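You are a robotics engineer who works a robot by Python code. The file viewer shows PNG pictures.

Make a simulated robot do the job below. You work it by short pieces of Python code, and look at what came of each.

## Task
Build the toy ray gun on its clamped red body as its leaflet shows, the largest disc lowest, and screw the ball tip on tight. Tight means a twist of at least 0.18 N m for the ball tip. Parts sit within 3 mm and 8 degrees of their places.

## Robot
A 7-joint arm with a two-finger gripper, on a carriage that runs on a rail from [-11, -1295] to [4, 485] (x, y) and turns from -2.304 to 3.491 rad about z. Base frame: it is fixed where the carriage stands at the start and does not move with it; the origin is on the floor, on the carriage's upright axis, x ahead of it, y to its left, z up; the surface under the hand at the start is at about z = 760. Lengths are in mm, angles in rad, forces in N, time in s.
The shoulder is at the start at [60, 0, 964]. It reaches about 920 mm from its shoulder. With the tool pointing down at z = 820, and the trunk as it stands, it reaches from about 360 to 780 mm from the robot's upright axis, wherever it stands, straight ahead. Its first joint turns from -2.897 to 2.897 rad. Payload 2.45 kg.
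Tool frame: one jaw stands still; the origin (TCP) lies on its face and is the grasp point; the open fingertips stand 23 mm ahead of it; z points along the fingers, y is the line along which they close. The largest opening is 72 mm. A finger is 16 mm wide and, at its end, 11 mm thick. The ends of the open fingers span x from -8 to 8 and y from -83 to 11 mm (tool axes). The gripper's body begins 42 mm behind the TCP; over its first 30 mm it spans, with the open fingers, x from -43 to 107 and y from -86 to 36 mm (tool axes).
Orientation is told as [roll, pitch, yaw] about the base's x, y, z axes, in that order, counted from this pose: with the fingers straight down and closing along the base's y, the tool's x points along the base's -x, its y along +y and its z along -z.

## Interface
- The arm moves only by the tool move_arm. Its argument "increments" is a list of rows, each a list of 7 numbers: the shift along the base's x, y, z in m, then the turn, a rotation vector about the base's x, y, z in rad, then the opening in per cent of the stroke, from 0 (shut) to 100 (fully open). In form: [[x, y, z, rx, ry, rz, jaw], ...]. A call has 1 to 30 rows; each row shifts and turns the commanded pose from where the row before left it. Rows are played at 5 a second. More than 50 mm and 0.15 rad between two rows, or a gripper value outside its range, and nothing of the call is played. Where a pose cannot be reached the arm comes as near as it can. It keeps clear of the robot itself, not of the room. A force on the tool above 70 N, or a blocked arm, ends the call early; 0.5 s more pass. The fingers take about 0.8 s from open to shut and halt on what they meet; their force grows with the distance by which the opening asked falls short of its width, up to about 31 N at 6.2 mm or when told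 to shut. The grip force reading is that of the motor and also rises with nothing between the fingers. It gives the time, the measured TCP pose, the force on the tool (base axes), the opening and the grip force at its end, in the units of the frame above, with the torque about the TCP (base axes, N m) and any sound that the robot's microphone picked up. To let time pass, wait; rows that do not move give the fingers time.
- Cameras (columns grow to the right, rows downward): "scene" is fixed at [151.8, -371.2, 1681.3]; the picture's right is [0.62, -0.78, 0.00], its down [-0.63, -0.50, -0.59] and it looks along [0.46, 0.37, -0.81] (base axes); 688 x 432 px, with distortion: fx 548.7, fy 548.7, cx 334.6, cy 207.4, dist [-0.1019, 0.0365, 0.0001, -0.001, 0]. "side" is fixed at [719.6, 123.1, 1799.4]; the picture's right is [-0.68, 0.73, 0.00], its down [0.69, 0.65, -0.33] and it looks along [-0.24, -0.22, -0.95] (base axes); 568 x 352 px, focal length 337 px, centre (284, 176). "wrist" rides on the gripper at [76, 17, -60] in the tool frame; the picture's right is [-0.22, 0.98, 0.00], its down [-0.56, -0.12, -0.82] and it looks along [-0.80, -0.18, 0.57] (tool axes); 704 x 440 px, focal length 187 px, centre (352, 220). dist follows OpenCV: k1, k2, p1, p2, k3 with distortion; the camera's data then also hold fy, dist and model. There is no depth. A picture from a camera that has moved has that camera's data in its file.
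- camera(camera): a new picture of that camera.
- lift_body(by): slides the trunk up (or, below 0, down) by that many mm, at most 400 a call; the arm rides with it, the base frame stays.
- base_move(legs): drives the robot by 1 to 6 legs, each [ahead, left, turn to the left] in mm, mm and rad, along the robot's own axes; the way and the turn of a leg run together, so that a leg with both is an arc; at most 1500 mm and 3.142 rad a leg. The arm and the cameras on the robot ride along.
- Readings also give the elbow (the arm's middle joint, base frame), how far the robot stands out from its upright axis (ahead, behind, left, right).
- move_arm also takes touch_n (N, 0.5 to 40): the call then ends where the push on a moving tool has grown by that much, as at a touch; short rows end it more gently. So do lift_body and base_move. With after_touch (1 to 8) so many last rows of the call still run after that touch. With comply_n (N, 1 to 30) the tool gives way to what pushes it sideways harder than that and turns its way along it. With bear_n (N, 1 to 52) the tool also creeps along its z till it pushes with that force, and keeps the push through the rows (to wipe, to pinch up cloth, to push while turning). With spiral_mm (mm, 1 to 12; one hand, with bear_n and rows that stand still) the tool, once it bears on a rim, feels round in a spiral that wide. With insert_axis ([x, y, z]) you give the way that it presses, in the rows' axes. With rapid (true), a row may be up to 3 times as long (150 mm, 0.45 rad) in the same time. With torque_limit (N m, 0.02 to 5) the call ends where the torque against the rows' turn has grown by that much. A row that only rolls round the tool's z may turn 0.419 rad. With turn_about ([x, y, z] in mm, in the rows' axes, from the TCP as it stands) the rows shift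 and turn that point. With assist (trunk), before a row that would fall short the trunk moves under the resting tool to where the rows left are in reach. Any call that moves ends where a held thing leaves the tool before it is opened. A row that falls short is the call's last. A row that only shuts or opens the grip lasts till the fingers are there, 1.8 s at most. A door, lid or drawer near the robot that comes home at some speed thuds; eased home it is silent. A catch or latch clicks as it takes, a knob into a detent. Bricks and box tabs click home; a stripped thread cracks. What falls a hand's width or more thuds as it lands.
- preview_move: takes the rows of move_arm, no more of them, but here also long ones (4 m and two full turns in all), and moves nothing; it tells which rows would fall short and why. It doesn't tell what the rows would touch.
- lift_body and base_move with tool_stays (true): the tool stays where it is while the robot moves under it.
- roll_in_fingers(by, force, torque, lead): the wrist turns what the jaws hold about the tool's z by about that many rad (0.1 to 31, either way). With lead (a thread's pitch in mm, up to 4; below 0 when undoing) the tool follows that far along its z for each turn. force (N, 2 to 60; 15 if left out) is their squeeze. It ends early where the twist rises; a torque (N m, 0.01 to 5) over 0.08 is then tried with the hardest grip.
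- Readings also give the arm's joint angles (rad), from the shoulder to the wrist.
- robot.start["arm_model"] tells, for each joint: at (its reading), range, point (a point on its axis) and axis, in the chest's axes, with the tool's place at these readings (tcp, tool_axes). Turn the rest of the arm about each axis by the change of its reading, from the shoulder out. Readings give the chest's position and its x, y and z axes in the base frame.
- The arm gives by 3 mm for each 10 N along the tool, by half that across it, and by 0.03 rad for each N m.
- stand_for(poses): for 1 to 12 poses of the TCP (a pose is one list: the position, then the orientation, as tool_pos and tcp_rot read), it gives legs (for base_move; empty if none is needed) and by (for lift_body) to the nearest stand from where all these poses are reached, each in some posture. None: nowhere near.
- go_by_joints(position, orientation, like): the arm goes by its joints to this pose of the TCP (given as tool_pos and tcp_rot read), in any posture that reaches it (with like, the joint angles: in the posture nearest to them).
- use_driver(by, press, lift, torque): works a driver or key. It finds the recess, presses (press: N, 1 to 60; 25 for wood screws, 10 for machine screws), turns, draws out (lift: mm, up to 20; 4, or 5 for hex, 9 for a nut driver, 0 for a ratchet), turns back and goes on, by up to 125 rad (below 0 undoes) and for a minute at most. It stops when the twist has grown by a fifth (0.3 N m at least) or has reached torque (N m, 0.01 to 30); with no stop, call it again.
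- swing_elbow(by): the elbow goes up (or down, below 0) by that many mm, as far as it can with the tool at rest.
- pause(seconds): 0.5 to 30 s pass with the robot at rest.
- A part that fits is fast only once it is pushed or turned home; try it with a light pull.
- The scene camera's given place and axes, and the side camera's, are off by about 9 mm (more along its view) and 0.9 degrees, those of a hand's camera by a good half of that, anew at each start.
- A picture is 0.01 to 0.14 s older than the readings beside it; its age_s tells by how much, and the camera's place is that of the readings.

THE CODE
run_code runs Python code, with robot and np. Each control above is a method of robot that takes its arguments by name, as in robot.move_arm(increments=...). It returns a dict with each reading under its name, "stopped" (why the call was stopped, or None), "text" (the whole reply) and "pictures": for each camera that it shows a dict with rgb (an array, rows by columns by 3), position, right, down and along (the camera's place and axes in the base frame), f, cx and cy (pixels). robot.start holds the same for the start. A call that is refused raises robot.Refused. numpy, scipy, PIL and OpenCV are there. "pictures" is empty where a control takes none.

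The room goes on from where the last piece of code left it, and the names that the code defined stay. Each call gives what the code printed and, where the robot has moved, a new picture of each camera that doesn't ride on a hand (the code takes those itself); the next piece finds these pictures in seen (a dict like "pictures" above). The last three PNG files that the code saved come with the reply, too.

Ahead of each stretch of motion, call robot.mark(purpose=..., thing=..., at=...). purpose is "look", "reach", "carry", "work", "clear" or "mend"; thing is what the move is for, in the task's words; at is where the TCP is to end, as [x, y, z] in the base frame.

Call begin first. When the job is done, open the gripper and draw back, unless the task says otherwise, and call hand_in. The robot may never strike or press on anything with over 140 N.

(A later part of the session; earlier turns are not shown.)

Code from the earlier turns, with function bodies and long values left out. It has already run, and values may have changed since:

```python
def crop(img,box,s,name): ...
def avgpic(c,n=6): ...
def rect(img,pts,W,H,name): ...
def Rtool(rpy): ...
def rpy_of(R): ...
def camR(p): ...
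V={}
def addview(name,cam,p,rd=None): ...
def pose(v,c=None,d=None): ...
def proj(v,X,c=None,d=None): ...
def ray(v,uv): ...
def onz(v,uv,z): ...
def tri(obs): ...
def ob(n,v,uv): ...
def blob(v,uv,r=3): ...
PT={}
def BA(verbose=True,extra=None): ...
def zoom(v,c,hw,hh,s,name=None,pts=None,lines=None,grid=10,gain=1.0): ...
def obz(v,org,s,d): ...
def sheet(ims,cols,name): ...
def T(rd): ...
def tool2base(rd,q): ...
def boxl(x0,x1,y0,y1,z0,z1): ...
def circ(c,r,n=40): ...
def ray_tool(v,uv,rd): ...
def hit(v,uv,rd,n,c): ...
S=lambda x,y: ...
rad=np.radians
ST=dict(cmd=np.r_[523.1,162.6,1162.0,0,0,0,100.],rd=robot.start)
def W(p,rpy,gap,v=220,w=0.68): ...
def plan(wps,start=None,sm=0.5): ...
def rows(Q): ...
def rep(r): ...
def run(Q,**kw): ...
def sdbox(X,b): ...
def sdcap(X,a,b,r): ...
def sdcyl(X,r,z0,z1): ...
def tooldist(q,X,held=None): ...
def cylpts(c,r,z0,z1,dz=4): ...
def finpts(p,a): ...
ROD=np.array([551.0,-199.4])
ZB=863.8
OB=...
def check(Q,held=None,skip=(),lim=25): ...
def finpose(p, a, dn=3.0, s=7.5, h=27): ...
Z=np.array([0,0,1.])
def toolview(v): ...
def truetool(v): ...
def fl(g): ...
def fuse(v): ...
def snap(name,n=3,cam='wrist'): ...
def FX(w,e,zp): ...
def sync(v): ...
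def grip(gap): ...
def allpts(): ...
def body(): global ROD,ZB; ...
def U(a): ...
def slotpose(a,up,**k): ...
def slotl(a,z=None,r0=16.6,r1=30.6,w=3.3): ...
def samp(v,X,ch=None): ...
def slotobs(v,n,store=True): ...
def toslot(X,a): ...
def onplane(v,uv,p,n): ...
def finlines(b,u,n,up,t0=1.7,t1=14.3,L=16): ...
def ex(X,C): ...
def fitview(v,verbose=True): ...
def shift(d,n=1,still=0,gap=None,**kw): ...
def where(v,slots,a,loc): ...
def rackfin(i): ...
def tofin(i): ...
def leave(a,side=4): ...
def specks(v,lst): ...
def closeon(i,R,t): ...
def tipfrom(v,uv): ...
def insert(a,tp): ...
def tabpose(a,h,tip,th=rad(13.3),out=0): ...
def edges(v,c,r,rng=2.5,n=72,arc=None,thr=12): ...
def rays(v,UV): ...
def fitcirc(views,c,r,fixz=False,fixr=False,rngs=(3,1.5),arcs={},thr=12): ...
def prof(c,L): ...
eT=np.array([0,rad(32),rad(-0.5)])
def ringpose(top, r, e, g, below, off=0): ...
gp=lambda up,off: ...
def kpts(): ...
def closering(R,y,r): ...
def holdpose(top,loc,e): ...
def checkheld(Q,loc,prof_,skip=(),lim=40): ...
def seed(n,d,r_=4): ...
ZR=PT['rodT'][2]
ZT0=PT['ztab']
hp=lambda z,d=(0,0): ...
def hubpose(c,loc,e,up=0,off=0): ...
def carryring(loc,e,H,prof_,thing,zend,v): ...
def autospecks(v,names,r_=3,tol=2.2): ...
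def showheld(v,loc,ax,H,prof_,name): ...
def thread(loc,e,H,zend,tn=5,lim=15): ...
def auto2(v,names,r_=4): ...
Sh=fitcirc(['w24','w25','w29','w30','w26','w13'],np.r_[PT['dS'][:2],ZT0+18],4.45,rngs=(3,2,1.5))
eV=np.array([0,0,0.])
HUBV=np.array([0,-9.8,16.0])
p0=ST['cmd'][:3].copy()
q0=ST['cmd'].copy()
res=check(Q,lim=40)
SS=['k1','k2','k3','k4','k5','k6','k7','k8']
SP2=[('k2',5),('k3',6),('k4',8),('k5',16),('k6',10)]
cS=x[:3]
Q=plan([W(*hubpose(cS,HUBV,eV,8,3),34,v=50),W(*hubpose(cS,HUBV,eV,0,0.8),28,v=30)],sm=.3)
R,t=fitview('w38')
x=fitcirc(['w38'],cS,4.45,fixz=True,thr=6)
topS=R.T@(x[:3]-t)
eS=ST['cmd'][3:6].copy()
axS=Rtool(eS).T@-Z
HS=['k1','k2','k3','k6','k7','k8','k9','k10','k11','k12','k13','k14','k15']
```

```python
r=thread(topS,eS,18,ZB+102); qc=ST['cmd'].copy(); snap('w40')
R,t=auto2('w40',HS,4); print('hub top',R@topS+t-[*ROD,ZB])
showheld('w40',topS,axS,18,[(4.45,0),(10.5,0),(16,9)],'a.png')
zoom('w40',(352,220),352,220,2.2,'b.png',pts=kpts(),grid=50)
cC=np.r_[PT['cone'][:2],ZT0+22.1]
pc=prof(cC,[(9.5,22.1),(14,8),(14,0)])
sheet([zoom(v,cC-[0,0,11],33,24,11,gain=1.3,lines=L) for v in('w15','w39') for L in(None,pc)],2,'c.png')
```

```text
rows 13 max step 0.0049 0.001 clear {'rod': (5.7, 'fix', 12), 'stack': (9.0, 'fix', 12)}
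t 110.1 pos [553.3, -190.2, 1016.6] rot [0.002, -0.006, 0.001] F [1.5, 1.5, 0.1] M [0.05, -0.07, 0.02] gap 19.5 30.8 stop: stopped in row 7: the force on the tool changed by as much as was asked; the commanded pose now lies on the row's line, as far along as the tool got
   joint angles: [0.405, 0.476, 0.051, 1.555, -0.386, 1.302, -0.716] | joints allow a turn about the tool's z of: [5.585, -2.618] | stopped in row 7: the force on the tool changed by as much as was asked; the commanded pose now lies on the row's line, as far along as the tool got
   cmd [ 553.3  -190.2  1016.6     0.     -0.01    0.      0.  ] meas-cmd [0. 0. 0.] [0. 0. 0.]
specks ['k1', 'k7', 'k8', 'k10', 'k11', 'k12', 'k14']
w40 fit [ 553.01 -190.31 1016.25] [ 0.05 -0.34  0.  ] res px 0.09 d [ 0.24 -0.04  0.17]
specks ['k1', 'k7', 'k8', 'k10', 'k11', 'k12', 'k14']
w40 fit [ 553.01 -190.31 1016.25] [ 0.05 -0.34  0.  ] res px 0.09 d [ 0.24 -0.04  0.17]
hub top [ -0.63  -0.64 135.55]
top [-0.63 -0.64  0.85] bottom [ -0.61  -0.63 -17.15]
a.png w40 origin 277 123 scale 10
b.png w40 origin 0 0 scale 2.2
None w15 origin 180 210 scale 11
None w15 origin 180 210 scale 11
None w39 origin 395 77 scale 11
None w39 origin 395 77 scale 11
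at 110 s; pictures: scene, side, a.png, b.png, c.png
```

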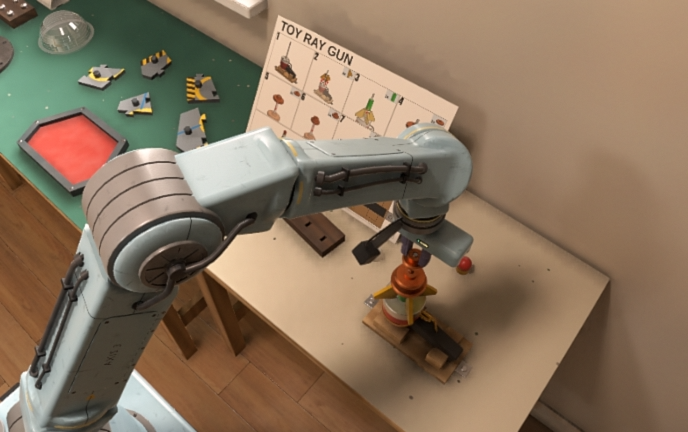

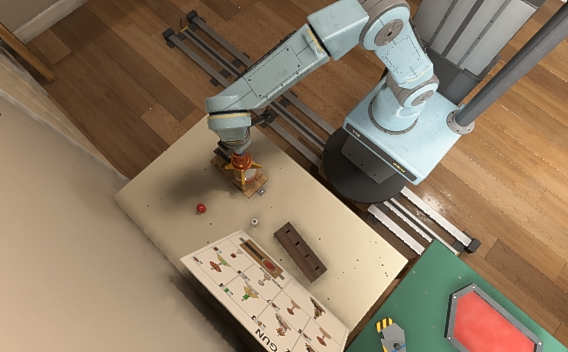

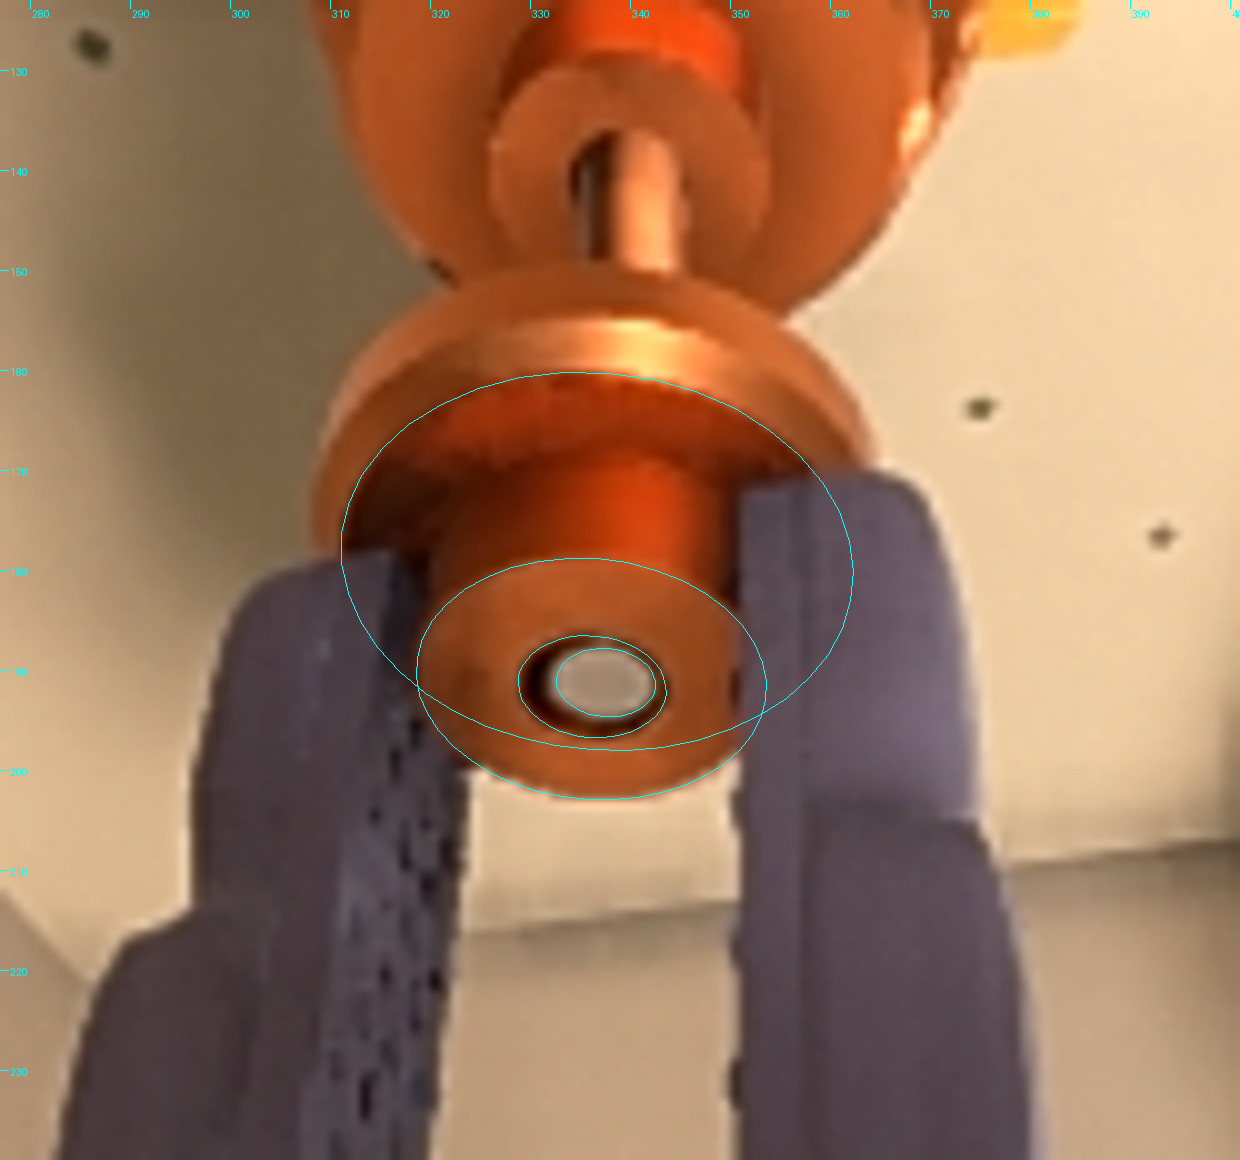

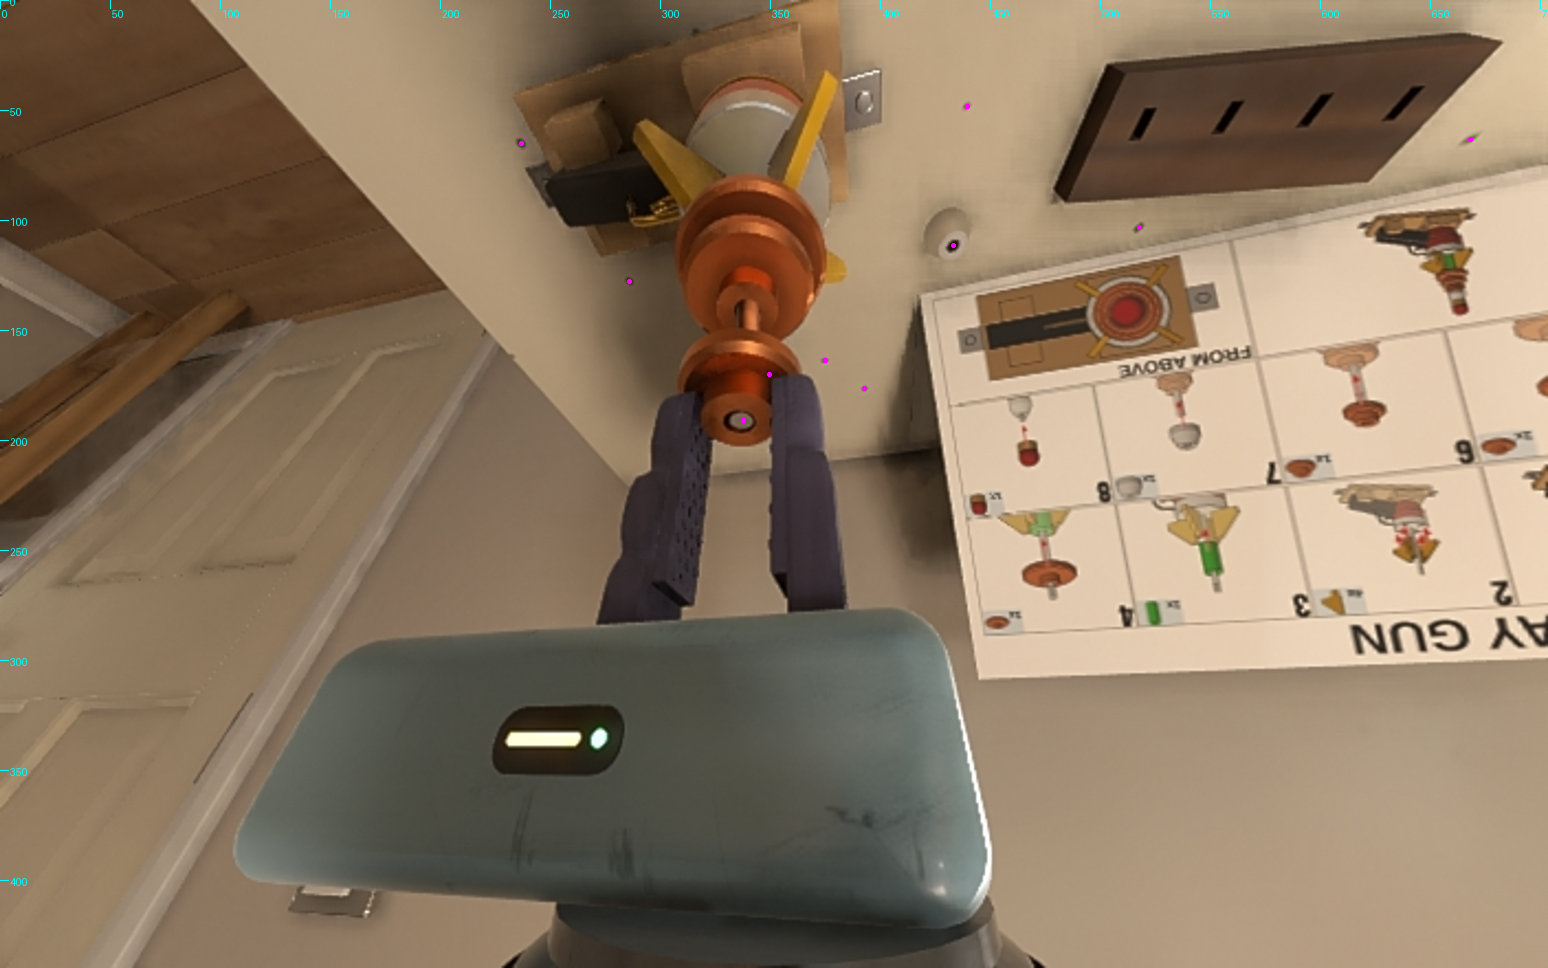

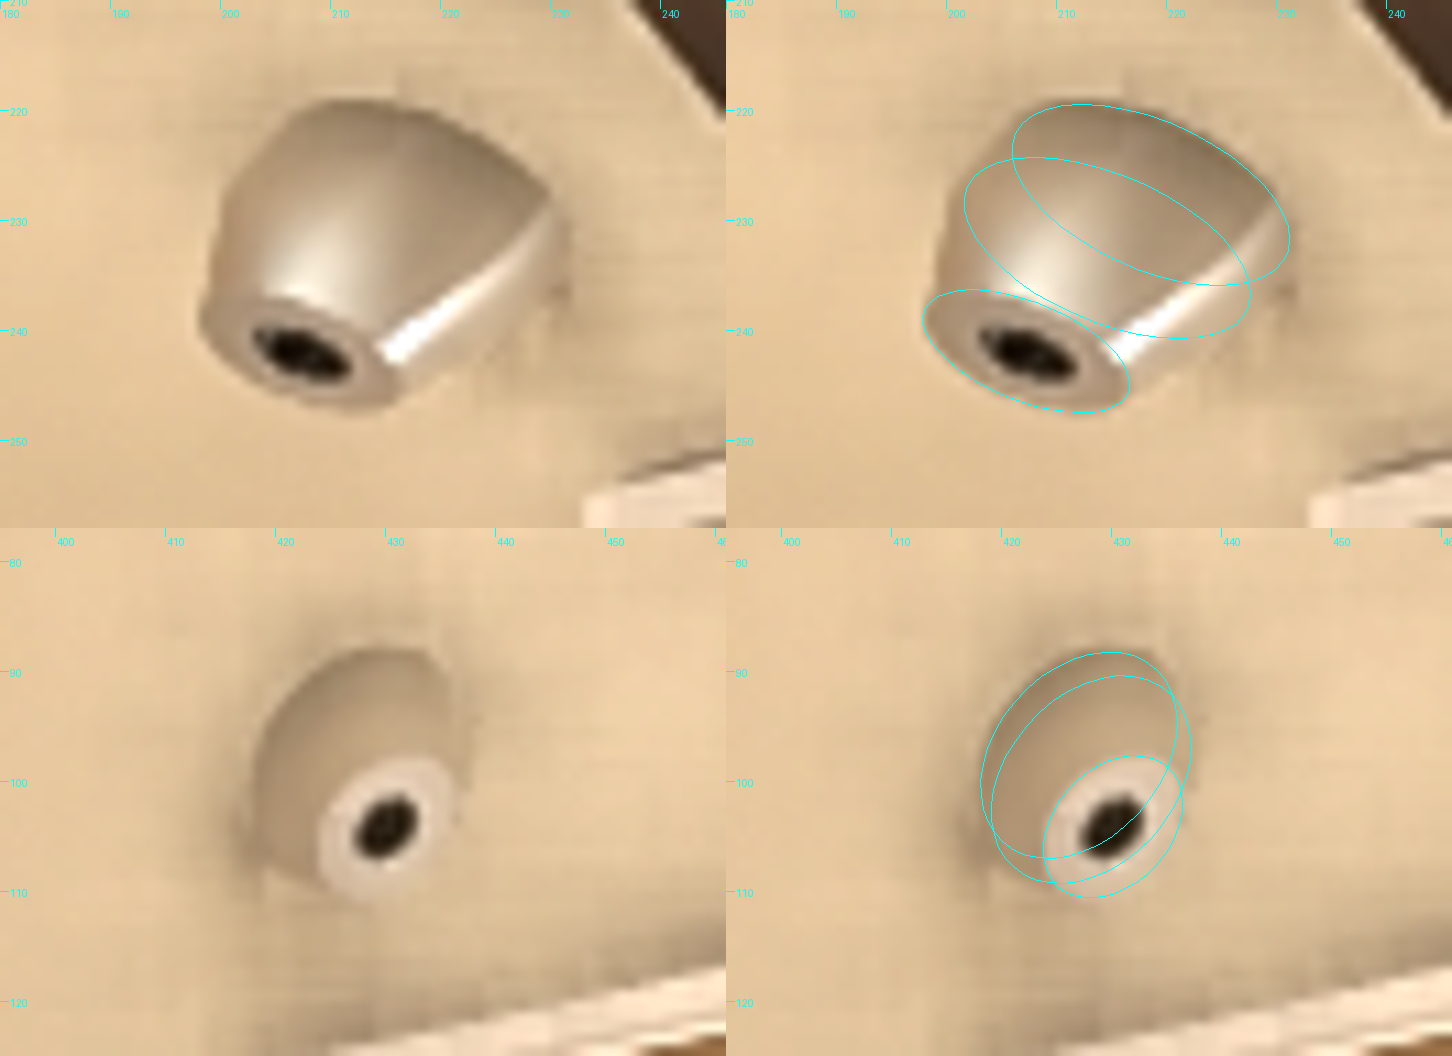

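```python
ST['cmd'][:2]-=0.15
hp=lambda z: holdpose([ROD[0],ROD[1],z],topS,eS)
Q=plan([W(*hp(ZR+0.2),0,v=6),W(*hp(ZB+102-2.2),0,v=24.5)],sm=.15); check(Q)
r=run(Q,touch_n=6); qc=ST['cmd'].copy(); snap('w41')
R,t=auto2('w41',HS,4); print('hub top',R@topS+t-[*ROD,ZB])
showheld('w41',topS,axS,18,[(4.45,0),(10.5,0),(16,9)],'a.png')
```

```text
rows 9 max step 0.0049 0.001 clear {'rod': (-6.3, 'mov', 1), 'stack': (8.8, 'mov', 8)}
t 112.1 pos [553.6, -190.5, 982.9] rot [0.0, -0.006, 0.001] F [-0.4, 0.9, 4.9] M [-0.03, 0.0, -0.01] gap 19.5 31.0 stop: None
   joint angles: [0.401, 0.51, 0.049, 1.609, -0.354, 1.194, -0.674] | joints allow a turn about the tool's z of: [5.585, -2.793]
   cmd [ 553.66 -189.65  980.49    0.     -0.     -0.      0.  ] meas-cmd [-0.06 -0.85  2.41] [ 0.   -0.07  0.08]
specks ['k1', 'k7', 'k8', 'k10', 'k11', 'k12', 'k14']
w41 fit [ 553.27 -189.68  982.93] [-0.02 -0.33  0.01] res px 0.11 d [-0.33 -0.57  0.08]
specks ['k1', 'k7', 'k8', 'k10', 'k11', 'k12', 'k14']
w41 fit [ 553.27 -189.68  982.93] [-0.02 -0.33  0.01] res px 0.11 d [-0.33 -0.57  0.08]
hub top [ -0.37  -0.04 102.25]
top [ -0.37  -0.04 -32.45] bottom [ -0.35  -0.04 -50.45]
a.png w41 origin 277 123 scale 10
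at 112 s; pictures: scene, side, a.png
```

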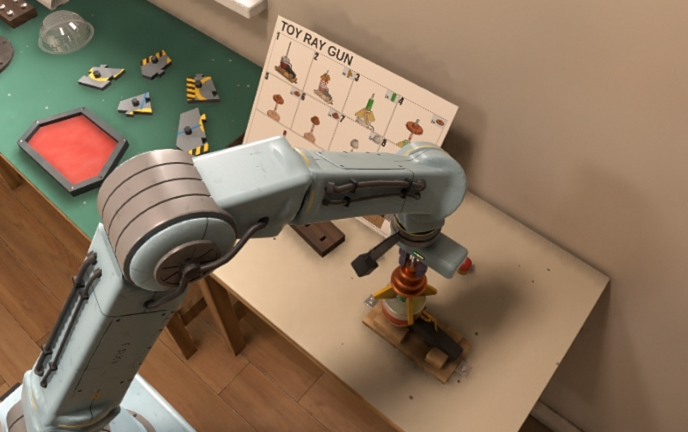

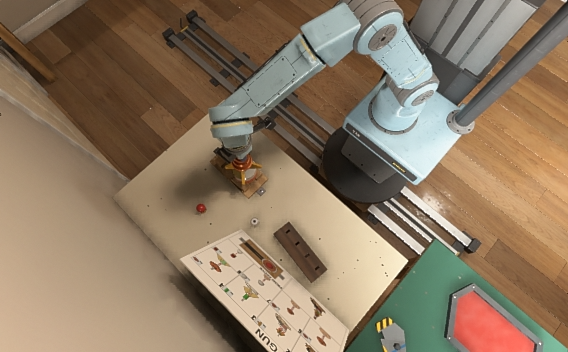

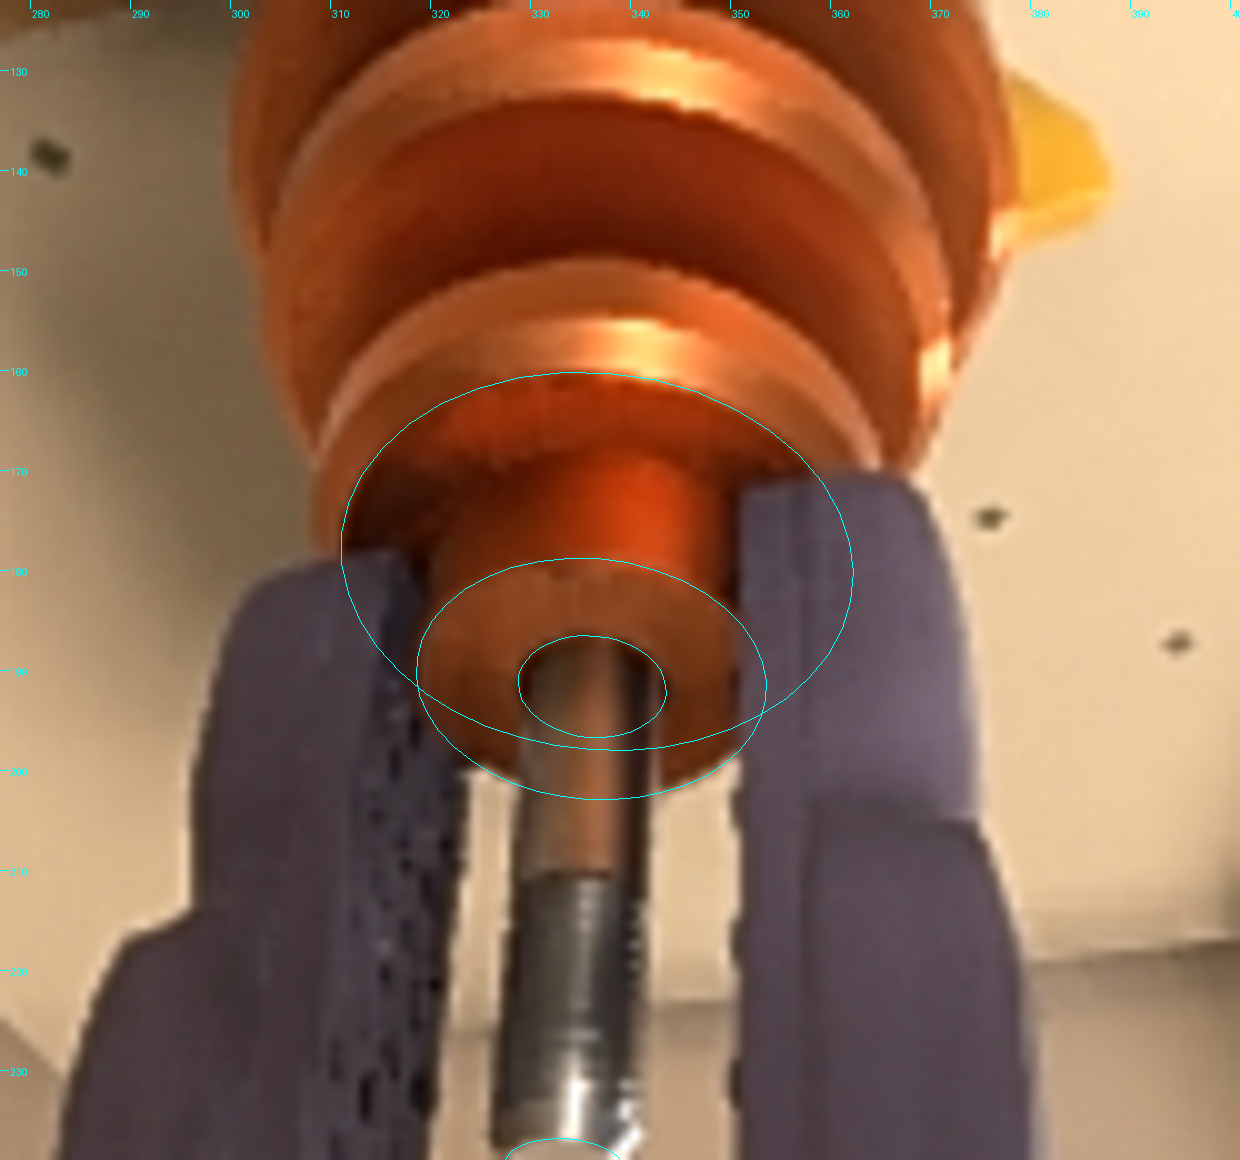

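```python
OB['stack']=np.vstack([OB['stack'],cylpts(ROD,19,ZB+84,ZB+93),cylpts(ROD,10.5,ZB+93,ZB+102)])
OB['cone']=np.vstack([cylpts(cC,14.4,760,769),cylpts(cC,12,769,775),cylpts(cC,9.5,775,781.6)])
CONV=np.array([0,-13.6,3.2])
qs=ST['cmd'].copy(); p0=qs[:3].copy(); q0=qs.copy(); q0[6]=42/.72
Q=plan([W(p0+[2,3,4],eV,42,v=30),W(p0+[12,7,10],eV,42,v=80),W(p0+[38,12,14],eV,43,v=130),W(p0+[82,95,0],eV,44),W(*hubpose(cC,CONV,eV,70,6),44),W(*hubpose(cC,CONV,eV,24,5),44,v=130)],start=q0,sm=.4)
res=check(Q,lim=40); assert res['rod'][0]>5
robot.mark(purpose='clear',thing='smallest disc',at=[float(x) for x in p0])
qa=qs.copy(); qa[2]-=2.2; run(np.array([qa,qs,q0]))
robot.mark(purpose='reach',thing='grey cone',at=[float(x) for x in hubpose(cC,CONV,eV)[0]])
run(Q); snap('w42')
auto2('w42',['k1','k7','k8','k10','k11','k12'],6)
zoom('w42',(352,220),352,220,2.2,'a.png',pts=kpts(),grid=50)
sheet([zoom('w42',cC-[0,0,11],33,33,11,gain=1.3,lines=pc),zoom('w42',PT['ball']-[0,0,6],33,33,11,gain=1.5)],2,'b.png')
```

```text
rows 12 max step 0.0426 0.003 clear {'rod': (5.8, 'fix', 0), 'stack': (-0.5, 'fix', 0), 'pA': (34.6, 'box', 11), 'cone': (10.0, 'fix', 11), 'rack': (36.3, 'fix', 11), 'leaf': (38.8, 'fix', 11)}
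t 112.8 pos [553.7, -190.6, 982.7] rot [-0.002, -0.005, -0.006] F [-0.2, 0.7, 0.8] M [0.0, 0.01, 0.01] gap 41.4 0.0 stop: None
   joint angles: [0.4, 0.51, 0.047, 1.609, -0.354, 1.196, -0.668] | joints allow a turn about the tool's z of: [5.585, -2.793]
   cmd [ 553.27 -189.68  982.93   -0.     -0.01    0.     58.33] meas-cmd [ 0.43 -0.92 -0.23] [-0.1   0.04 -0.35]
t 115.7 pos [637.0, -64.0, 808.0] rot [0.001, -0.002, -0.004] F [-0.5, 1.2, 0.2] M [0.01, 0.0, -0.01] gap 44.1 0.0 stop: None
   joint angles: [0.145, 0.859, 0.054, 1.532, -0.286, 0.873, -0.291] | joints allow a turn about the tool's z of: [5.061, -3.142]
   cmd [638.1  -63.55 808.83   0.     0.     0.    61.11] meas-cmd [-1.1  -0.45 -0.83] [ 0.06 -0.11 -0.23]
specks ['k7', 'k8', 'k12']
w42 fit [637.95 -63.42 807.91] [ 0.11 -0.14 -0.27] res px 0.1 d [1.   0.06 0.06]
specks ['k7', 'k8', 'k12']
w42 fit [637.95 -63.41 807.9 ] [ 0.11 -0.14 -0.26] res px 0.1 d [1.01 0.06 0.06]
a.png w42 origin 0 0 scale 2.2
None w42 origin 292 138 scale 11
None w42 origin 193 218 scale 11
at 116 s; pictures: scene, side, a.png, b.png
```

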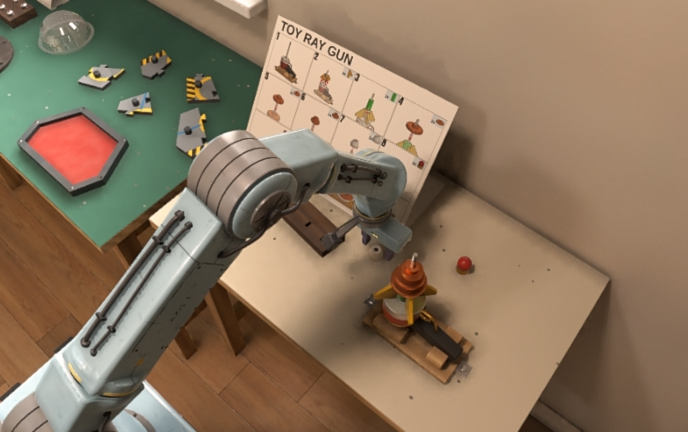

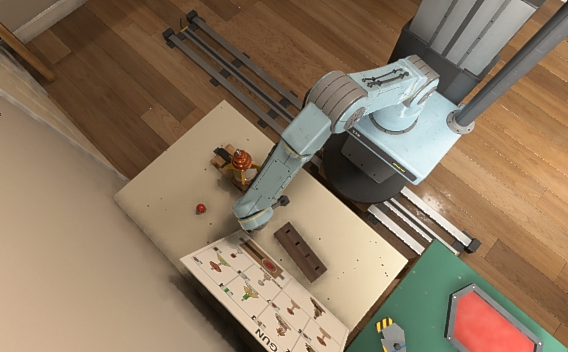

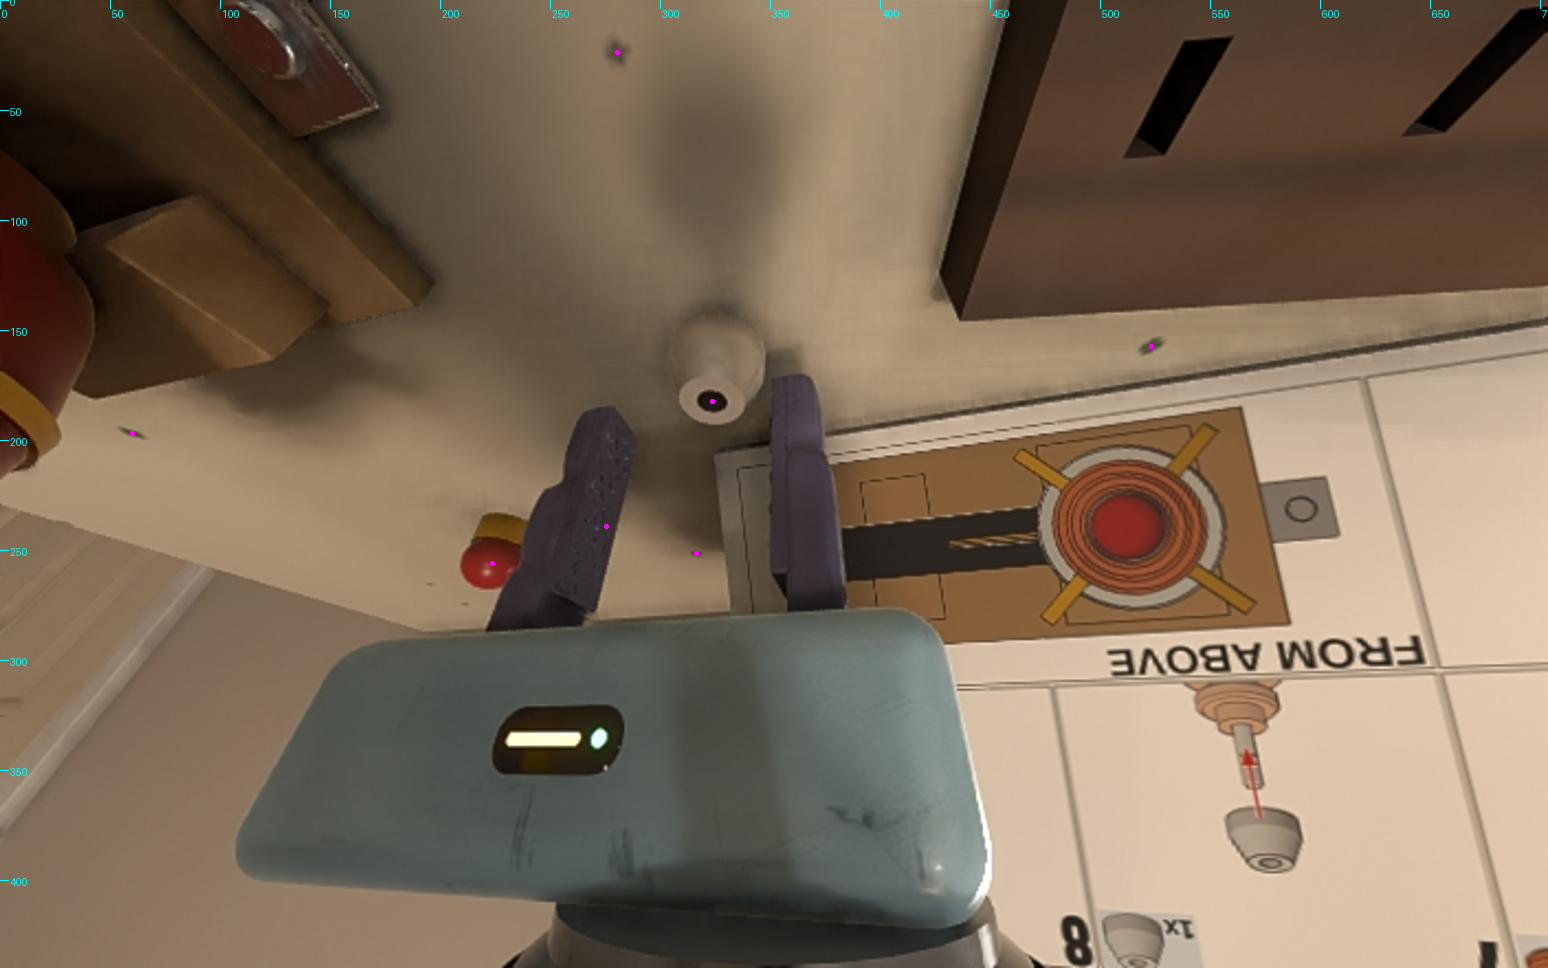

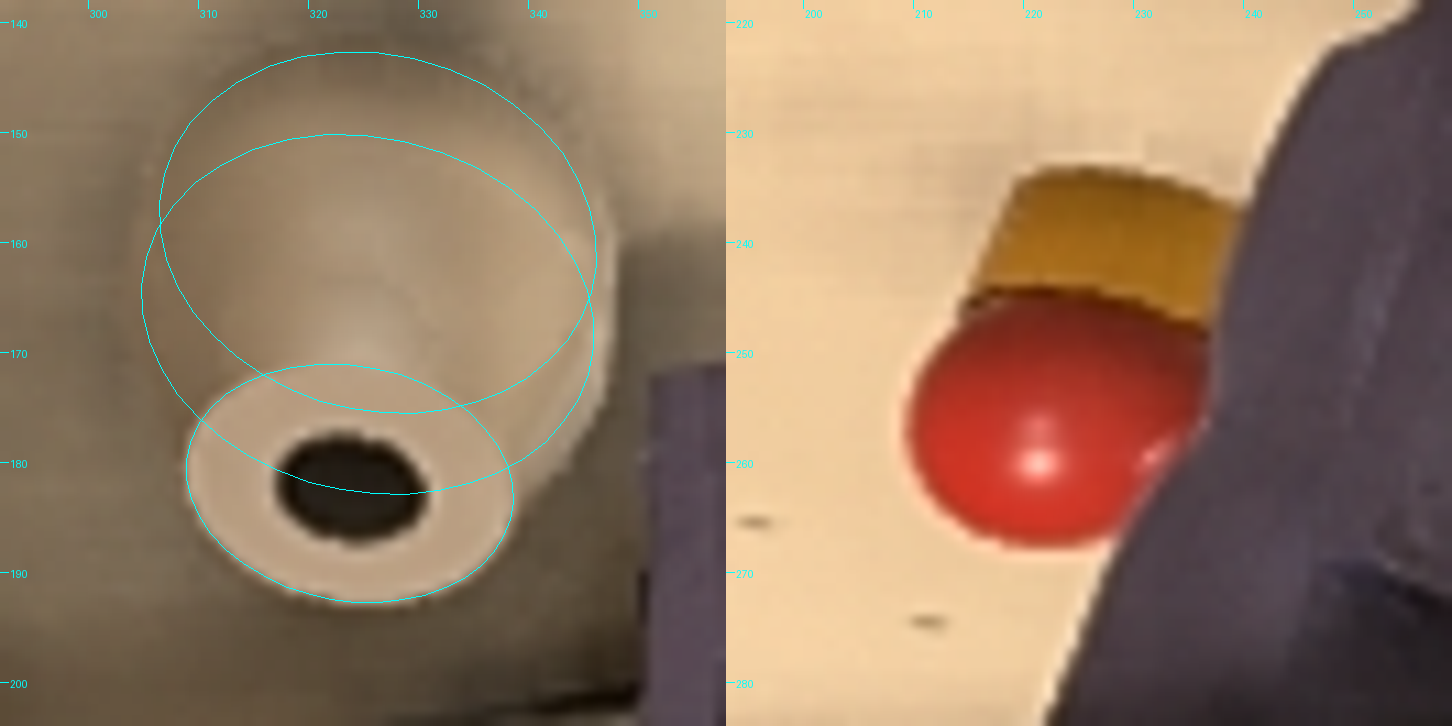

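```python
x=fitcirc(['w42'],cC,9.5,fixz=True,thr=6); cC=x[:3]; CONV=np.array([0,-14.3,2.9])
Q=plan([W(*hubpose(cC,CONV,eV,9,3.5),42,v=55),W(*hubpose(cC,CONV,eV,0,0.9),37,v=30)],sm=.3); check(Q)
run(Q); r=grip(0); snap('w43'); R,t=auto2('w43',['k7','k8','k10','k12'],7)
x=fitcirc(['w43'],cC,9.5,fixz=True,thr=6); x2=fitcirc(['w43'],x[:3],4.45,fixz=True,thr=6)
topC=R.T@(x[:3]-t); eC=ST['cmd'][3:6].copy(); eC[0]=0; axC=Rtool(eC).T@-Z; print(topC,CONV)
zoom('w43',(330,185),60,55,10,'a.png',lines=[circ(x[:3],9.5),circ(x[:3]-22.1*Z,15)],gain=1.3);
```

```text
circle [638.19 -82.16 781.63   9.59] n 71 inl 0.96
rows 5 max step 0.0078 0.003 clear {'cone': (0.8, 'fix', 4)}
t 117.1 pos [639.3, -66.3, 785.2] rot [0.0, 0.006, -0.001] F [-0.4, 0.0, -0.5] M [-0.04, 0.02, 0.02] gap 37.8 0.0 stop: None
   joint angles: [0.147, 0.902, 0.052, 1.527, -0.283, 0.838, -0.284] | joints allow a turn about the tool's z of: [5.061, -3.142]
   cmd [638.19 -66.96 784.53   0.     0.     0.    51.39] meas-cmd [1.11 0.66 0.67] [ 0.    0.34 -0.06]
t 117.9 pos [639.3, -66.3, 785.3] rot [-0.002, 0.005, -0.001] F [0.1, 0.9, -1.3] M [-0.01, -0.01, 0.02] gap 28.6 31.2 stop: None
   mean force: [-0.1, -0.18, 0.07] | joint angles: [0.147, 0.902, 0.052, 1.527, -0.283, 0.838, -0.284] | joints allow a turn about the tool's z of: [5.061, -3.142]
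   cmd [638.19 -66.96 784.53   0.     0.     0.     0.  ] meas-cmd [1.11 0.66 0.77] [-0.11  0.29 -0.06]
specks ['k7', 'k8', 'k12']
w43 fit [638.49 -66.3  784.82] [-0.07  0.24  0.03] res px 0.17 d [-0.03 -0.55 -0.45]
specks ['k7', 'k8', 'k12']
w43 fit [638.49 -66.3  784.82] [-0.07  0.24  0.02] res px 0.17 d [-0.03 -0.56 -0.46]
circle [638.2  -80.71 781.63   9.62] n 72 inl 0.93
circle [638.1  -80.65 781.63   4.31] n 74 inl 0.99
[  0.28 -14.4    3.21] [  0.  -14.3   2.9]
a.png w43 origin 270 130 scale 10
at 118 s; pictures: scene, side, a.png
```

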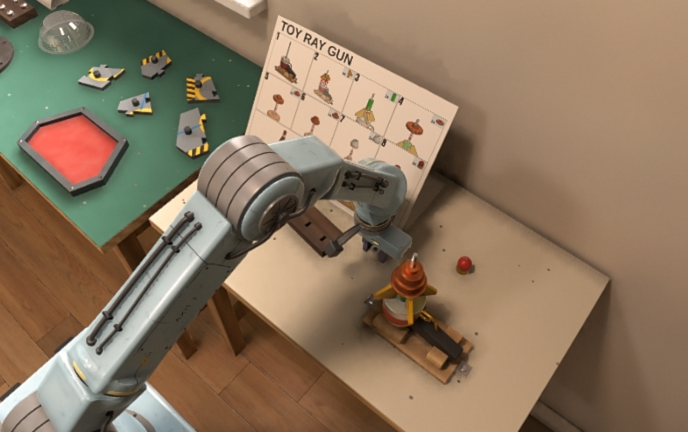

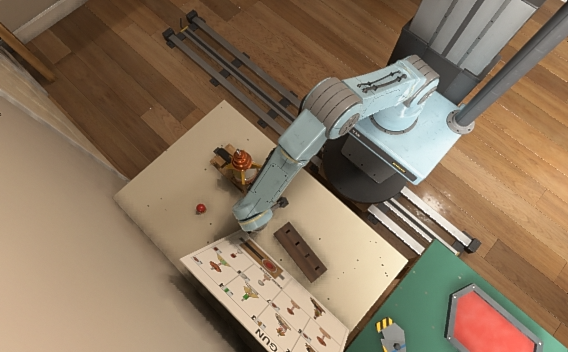

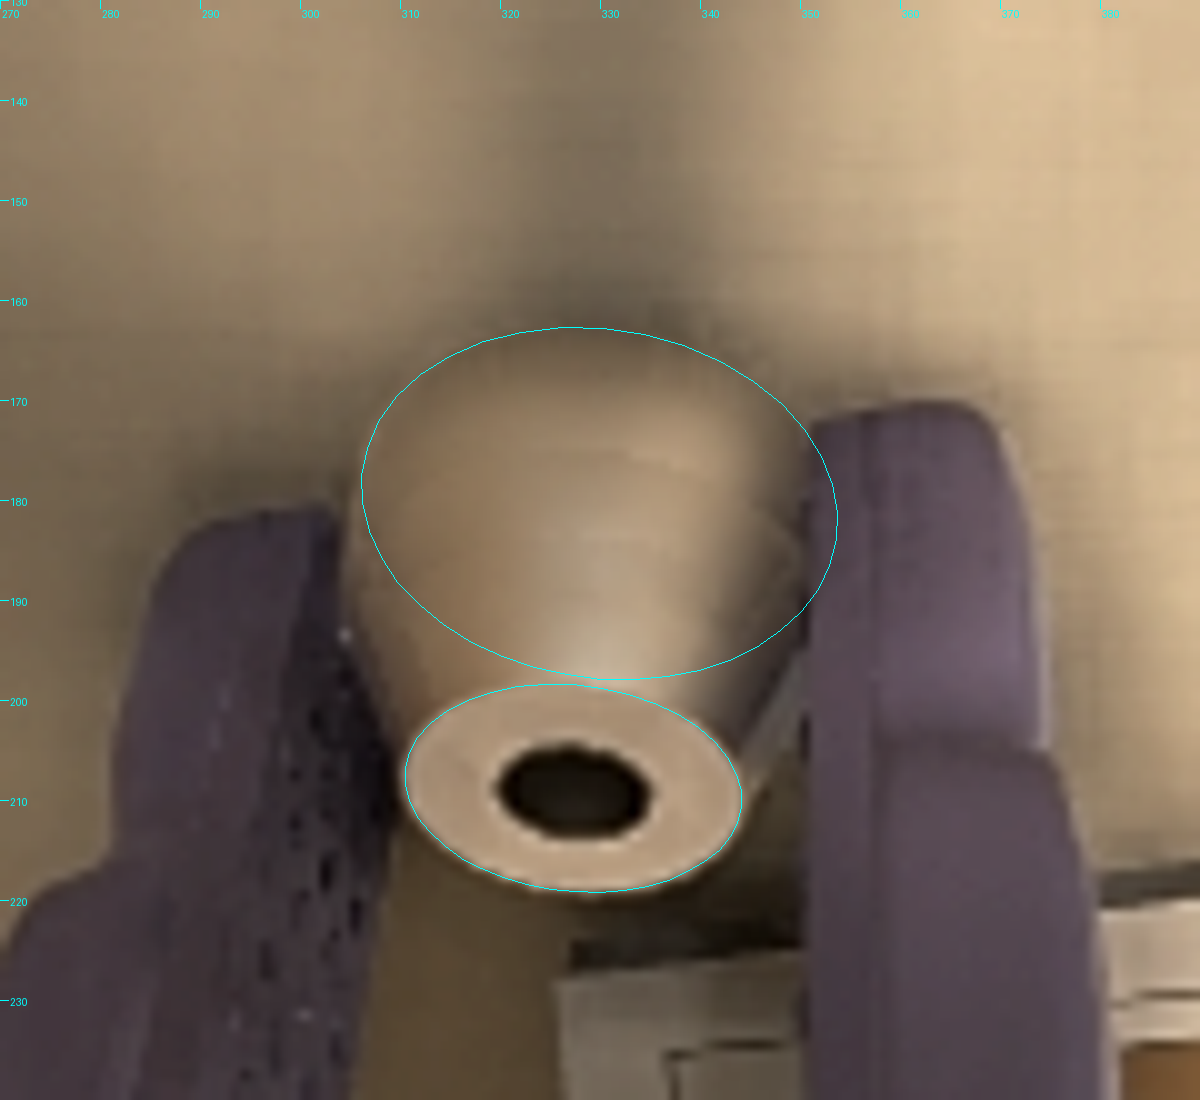

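```python
OB.pop('cone'); p0=ST['cmd'][:3].copy()
hp=lambda z,d=(0,0): holdpose([ROD[0]+d[0],ROD[1]+d[1],z],topC,eC)
Q=plan([W(p0+25*Z,eC,0,v=110),W(p0+[-8,-8,140],eC,0),W(*hp(ZR+22+20,(32,42)),0),W(*hp(ZR+22+18),0,v=130),W(*hp(ZR+22+6),0,v=60)])
res=check(Q,held=[(-1,1,-29,-28,0,1)],lim=50); rh=checkheld(Q,topC,[(15,0,22)]); assert min(x[0] for x in res.values())>5
robot.mark(purpose='carry',thing='grey cone',at=[float(x) for x in hp(ZB+124)[0]])
run(Q); snap('w44'); auto2('w44',HS,4)
showheld('w44',topC,axC,22,[(4.45,0),(9.5,0),(15,22)],'a.png')
```

```text
rows 13 max step 0.0424 0.0 clear {'leaf': (29.6, 'blk', 0), 'pA': (30.4, 'box', 2), 'rack': (38.9, 'fix', 0), 'stack': (41.1, 'fix', 12), 'rod': (14.9, 'fix', 12)}
held {'leaf': (25.2, 0), 'rod': (8.7, 12), 'stack': (38.7, 12)}
t 121.0 pos [554.2, -187.4, 1030.4] rot [0.0, 0.006, -0.001] F [-0.1, -0.4, -0.7] M [-0.01, -0.01, -0.01] gap 28.6 30.9 stop: None
   joint angles: [0.377, 0.469, 0.023, 1.52, -0.4, 1.365, -0.737] | joints allow a turn about the tool's z of: [5.585, -2.618]
   cmd [ 553.73 -185.13 1030.6     0.      0.      0.      0.  ] meas-cmd [ 0.47 -2.27 -0.2 ] [ 0.    0.1  -0.08]
specks ['k1', 'k7', 'k8', 'k10', 'k11', 'k12', 'k14']
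w44 fit [ 554.27 -186.73 1030.54] [-0.04  0.28  0.  ] res px 0.09 d [0.07 0.23 0.33]
specks ['k1', 'k7', 'k8', 'k10', 'k11', 'k12', 'k14']
w44 fit [ 554.27 -186.73 1030.54] [-0.04  0.28  0.  ] res px 0.09 d [0.07 0.23 0.33]
top [ 0.52 -1.61 27.96] bottom [ 0.51 -1.62  5.96]
a.png w44 origin 268 141 scale 10
at 121 s; pictures: scene, side, a.png
```

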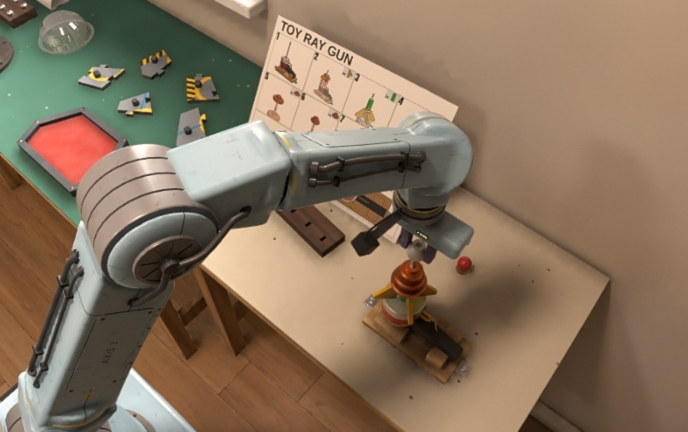

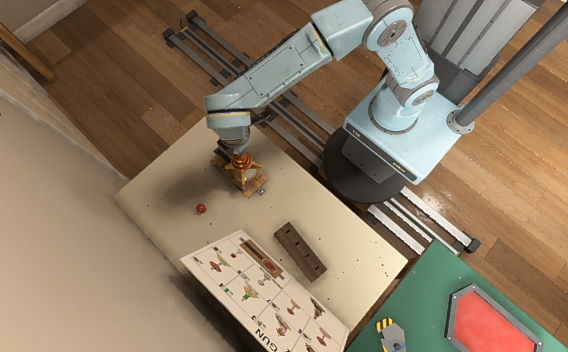

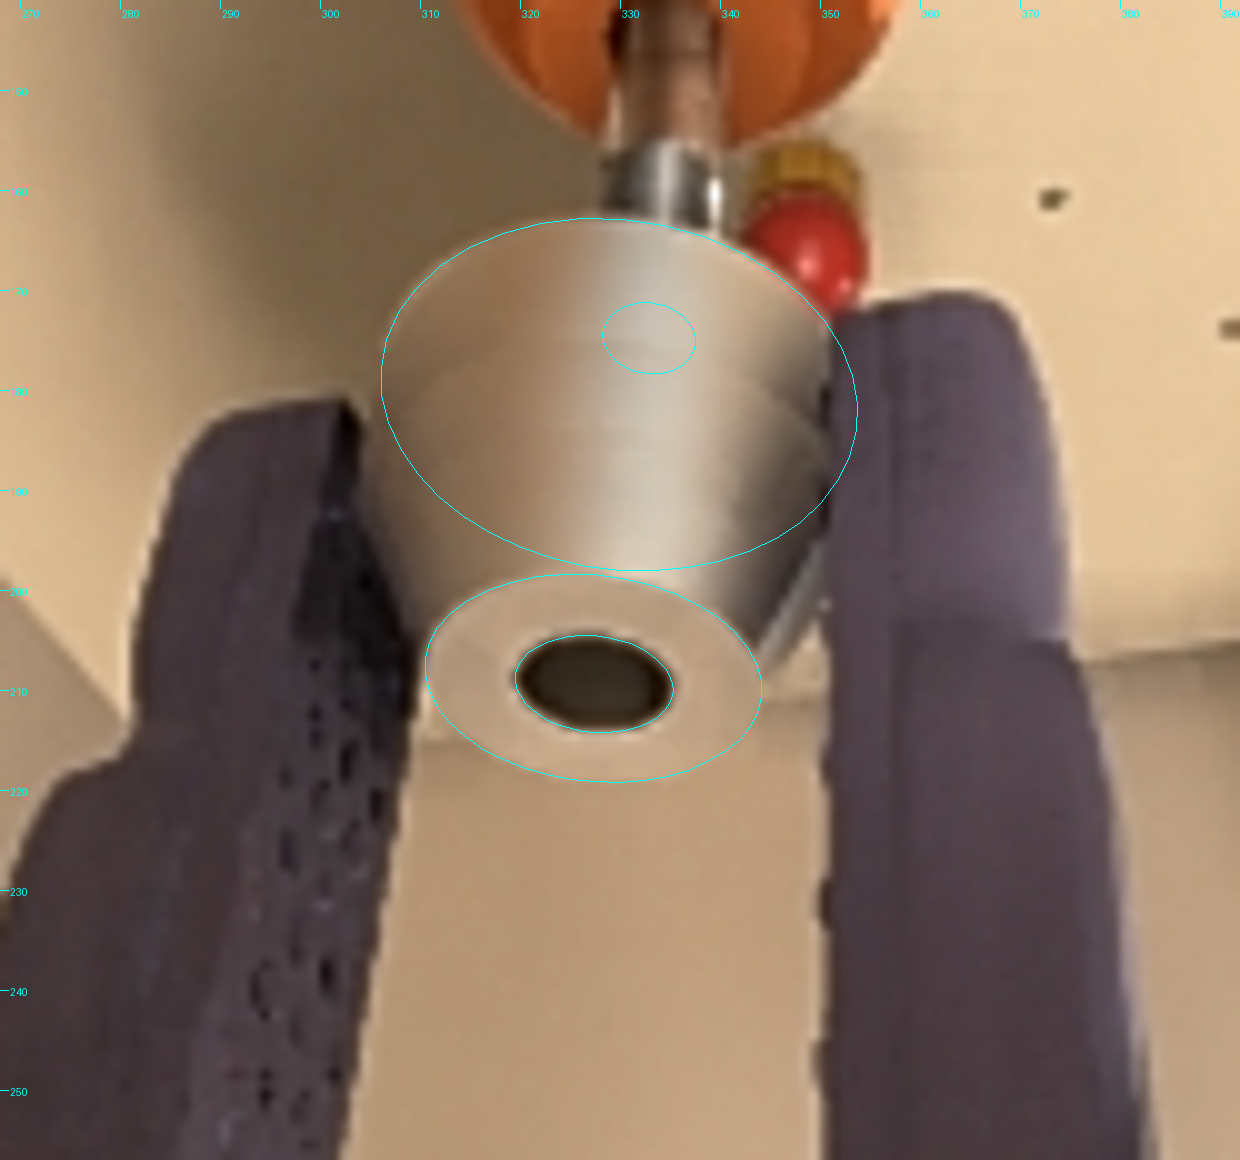

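```python
ST['cmd'][0]-=0.25
r=thread(topC,eC,22,ZB+124,tn=7); qc=ST['cmd'].copy(); snap('w45')
R,t=auto2('w45',HS,4); print('cone top',R@topC+t-[*ROD,ZB])
showheld('w45',topC,axC,22,[(4.45,0),(9.5,0),(15,22)],'a.png')
cB=PT['ball'].copy()
def sphl(v,c,r):
    o=pose(V[v])[1]; d=c-o; L=np.linalg.norm(d); d/=L; a=np.cross(d,Z); a/=np.linalg.norm(a); b=np.cross(d,a); s=np.linspace(0,2*np.pi,41)
    return c-d*r*r/L+r*np.sqrt(1-r*r/L/L)*(np.outer(np.cos(s),a)+np.outer(np.sin(s),b))
sheet([zoom(v,cB-[0,0,5],22,22,11,gain=1.4,lines=[sphl(v,cB,13)]+prof(cB,[(12,0),(12,14)])) for v in('w42','w37','w1','w3','w13','w43')],3,'b.png'); print(cB)
```

```text
rows 10 max step 0.0047 0.001 clear {'rod': (10.2, 'fix', 3), 'stack': (3.9, 'fix', 9)}
t 123.2 pos [553.3, -185.5, 993.0] rot [-0.001, 0.002, 0.001] F [1.5, 0.6, 6.6] M [-0.01, 0.01, 0.03] gap 28.6 30.7 stop: None
   joint angles: [0.375, 0.499, 0.024, 1.597, -0.356, 1.23, -0.686] | joints allow a turn about the tool's z of: [5.585, -2.618]
   cmd [ 553.73 -185.13  989.9     0.      0.      0.      0.  ] meas-cmd [-0.43 -0.37  3.1 ] [-0.06 -0.12  0.03]
specks ['k1', 'k7', 'k8', 'k10', 'k12', 'k14']
w45 fit [ 553.04 -184.76  991.88] [-0.06  0.12 -0.02] res px 0.1 d [ 0.32  0.24 -0.05]
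specks ['k1', 'k7', 'k8', 'k10', 'k12', 'k14']
w45 fit [ 553.04 -184.76  991.88] [-0.06  0.12 -0.02] res px 0.1 d [ 0.32  0.25 -0.05]
cone top [ -0.69   0.36 124.  ]
top [ -0.69   0.36 -10.7 ] bottom [ -0.65   0.34 -32.7 ]
a.png w45 origin 268 141 scale 10
None w42 origin 203 229 scale 11
None w37 origin 41 260 scale 11
None w1 origin 217 247 scale 11
None w3 origin 412 165 scale 11
None w13 origin 254 168 scale 11
None w43 origin 196 248 scale 11
[ 720.67 -231.43  782.54]
at 123 s; pictures: scene, side, a.png, b.png
```

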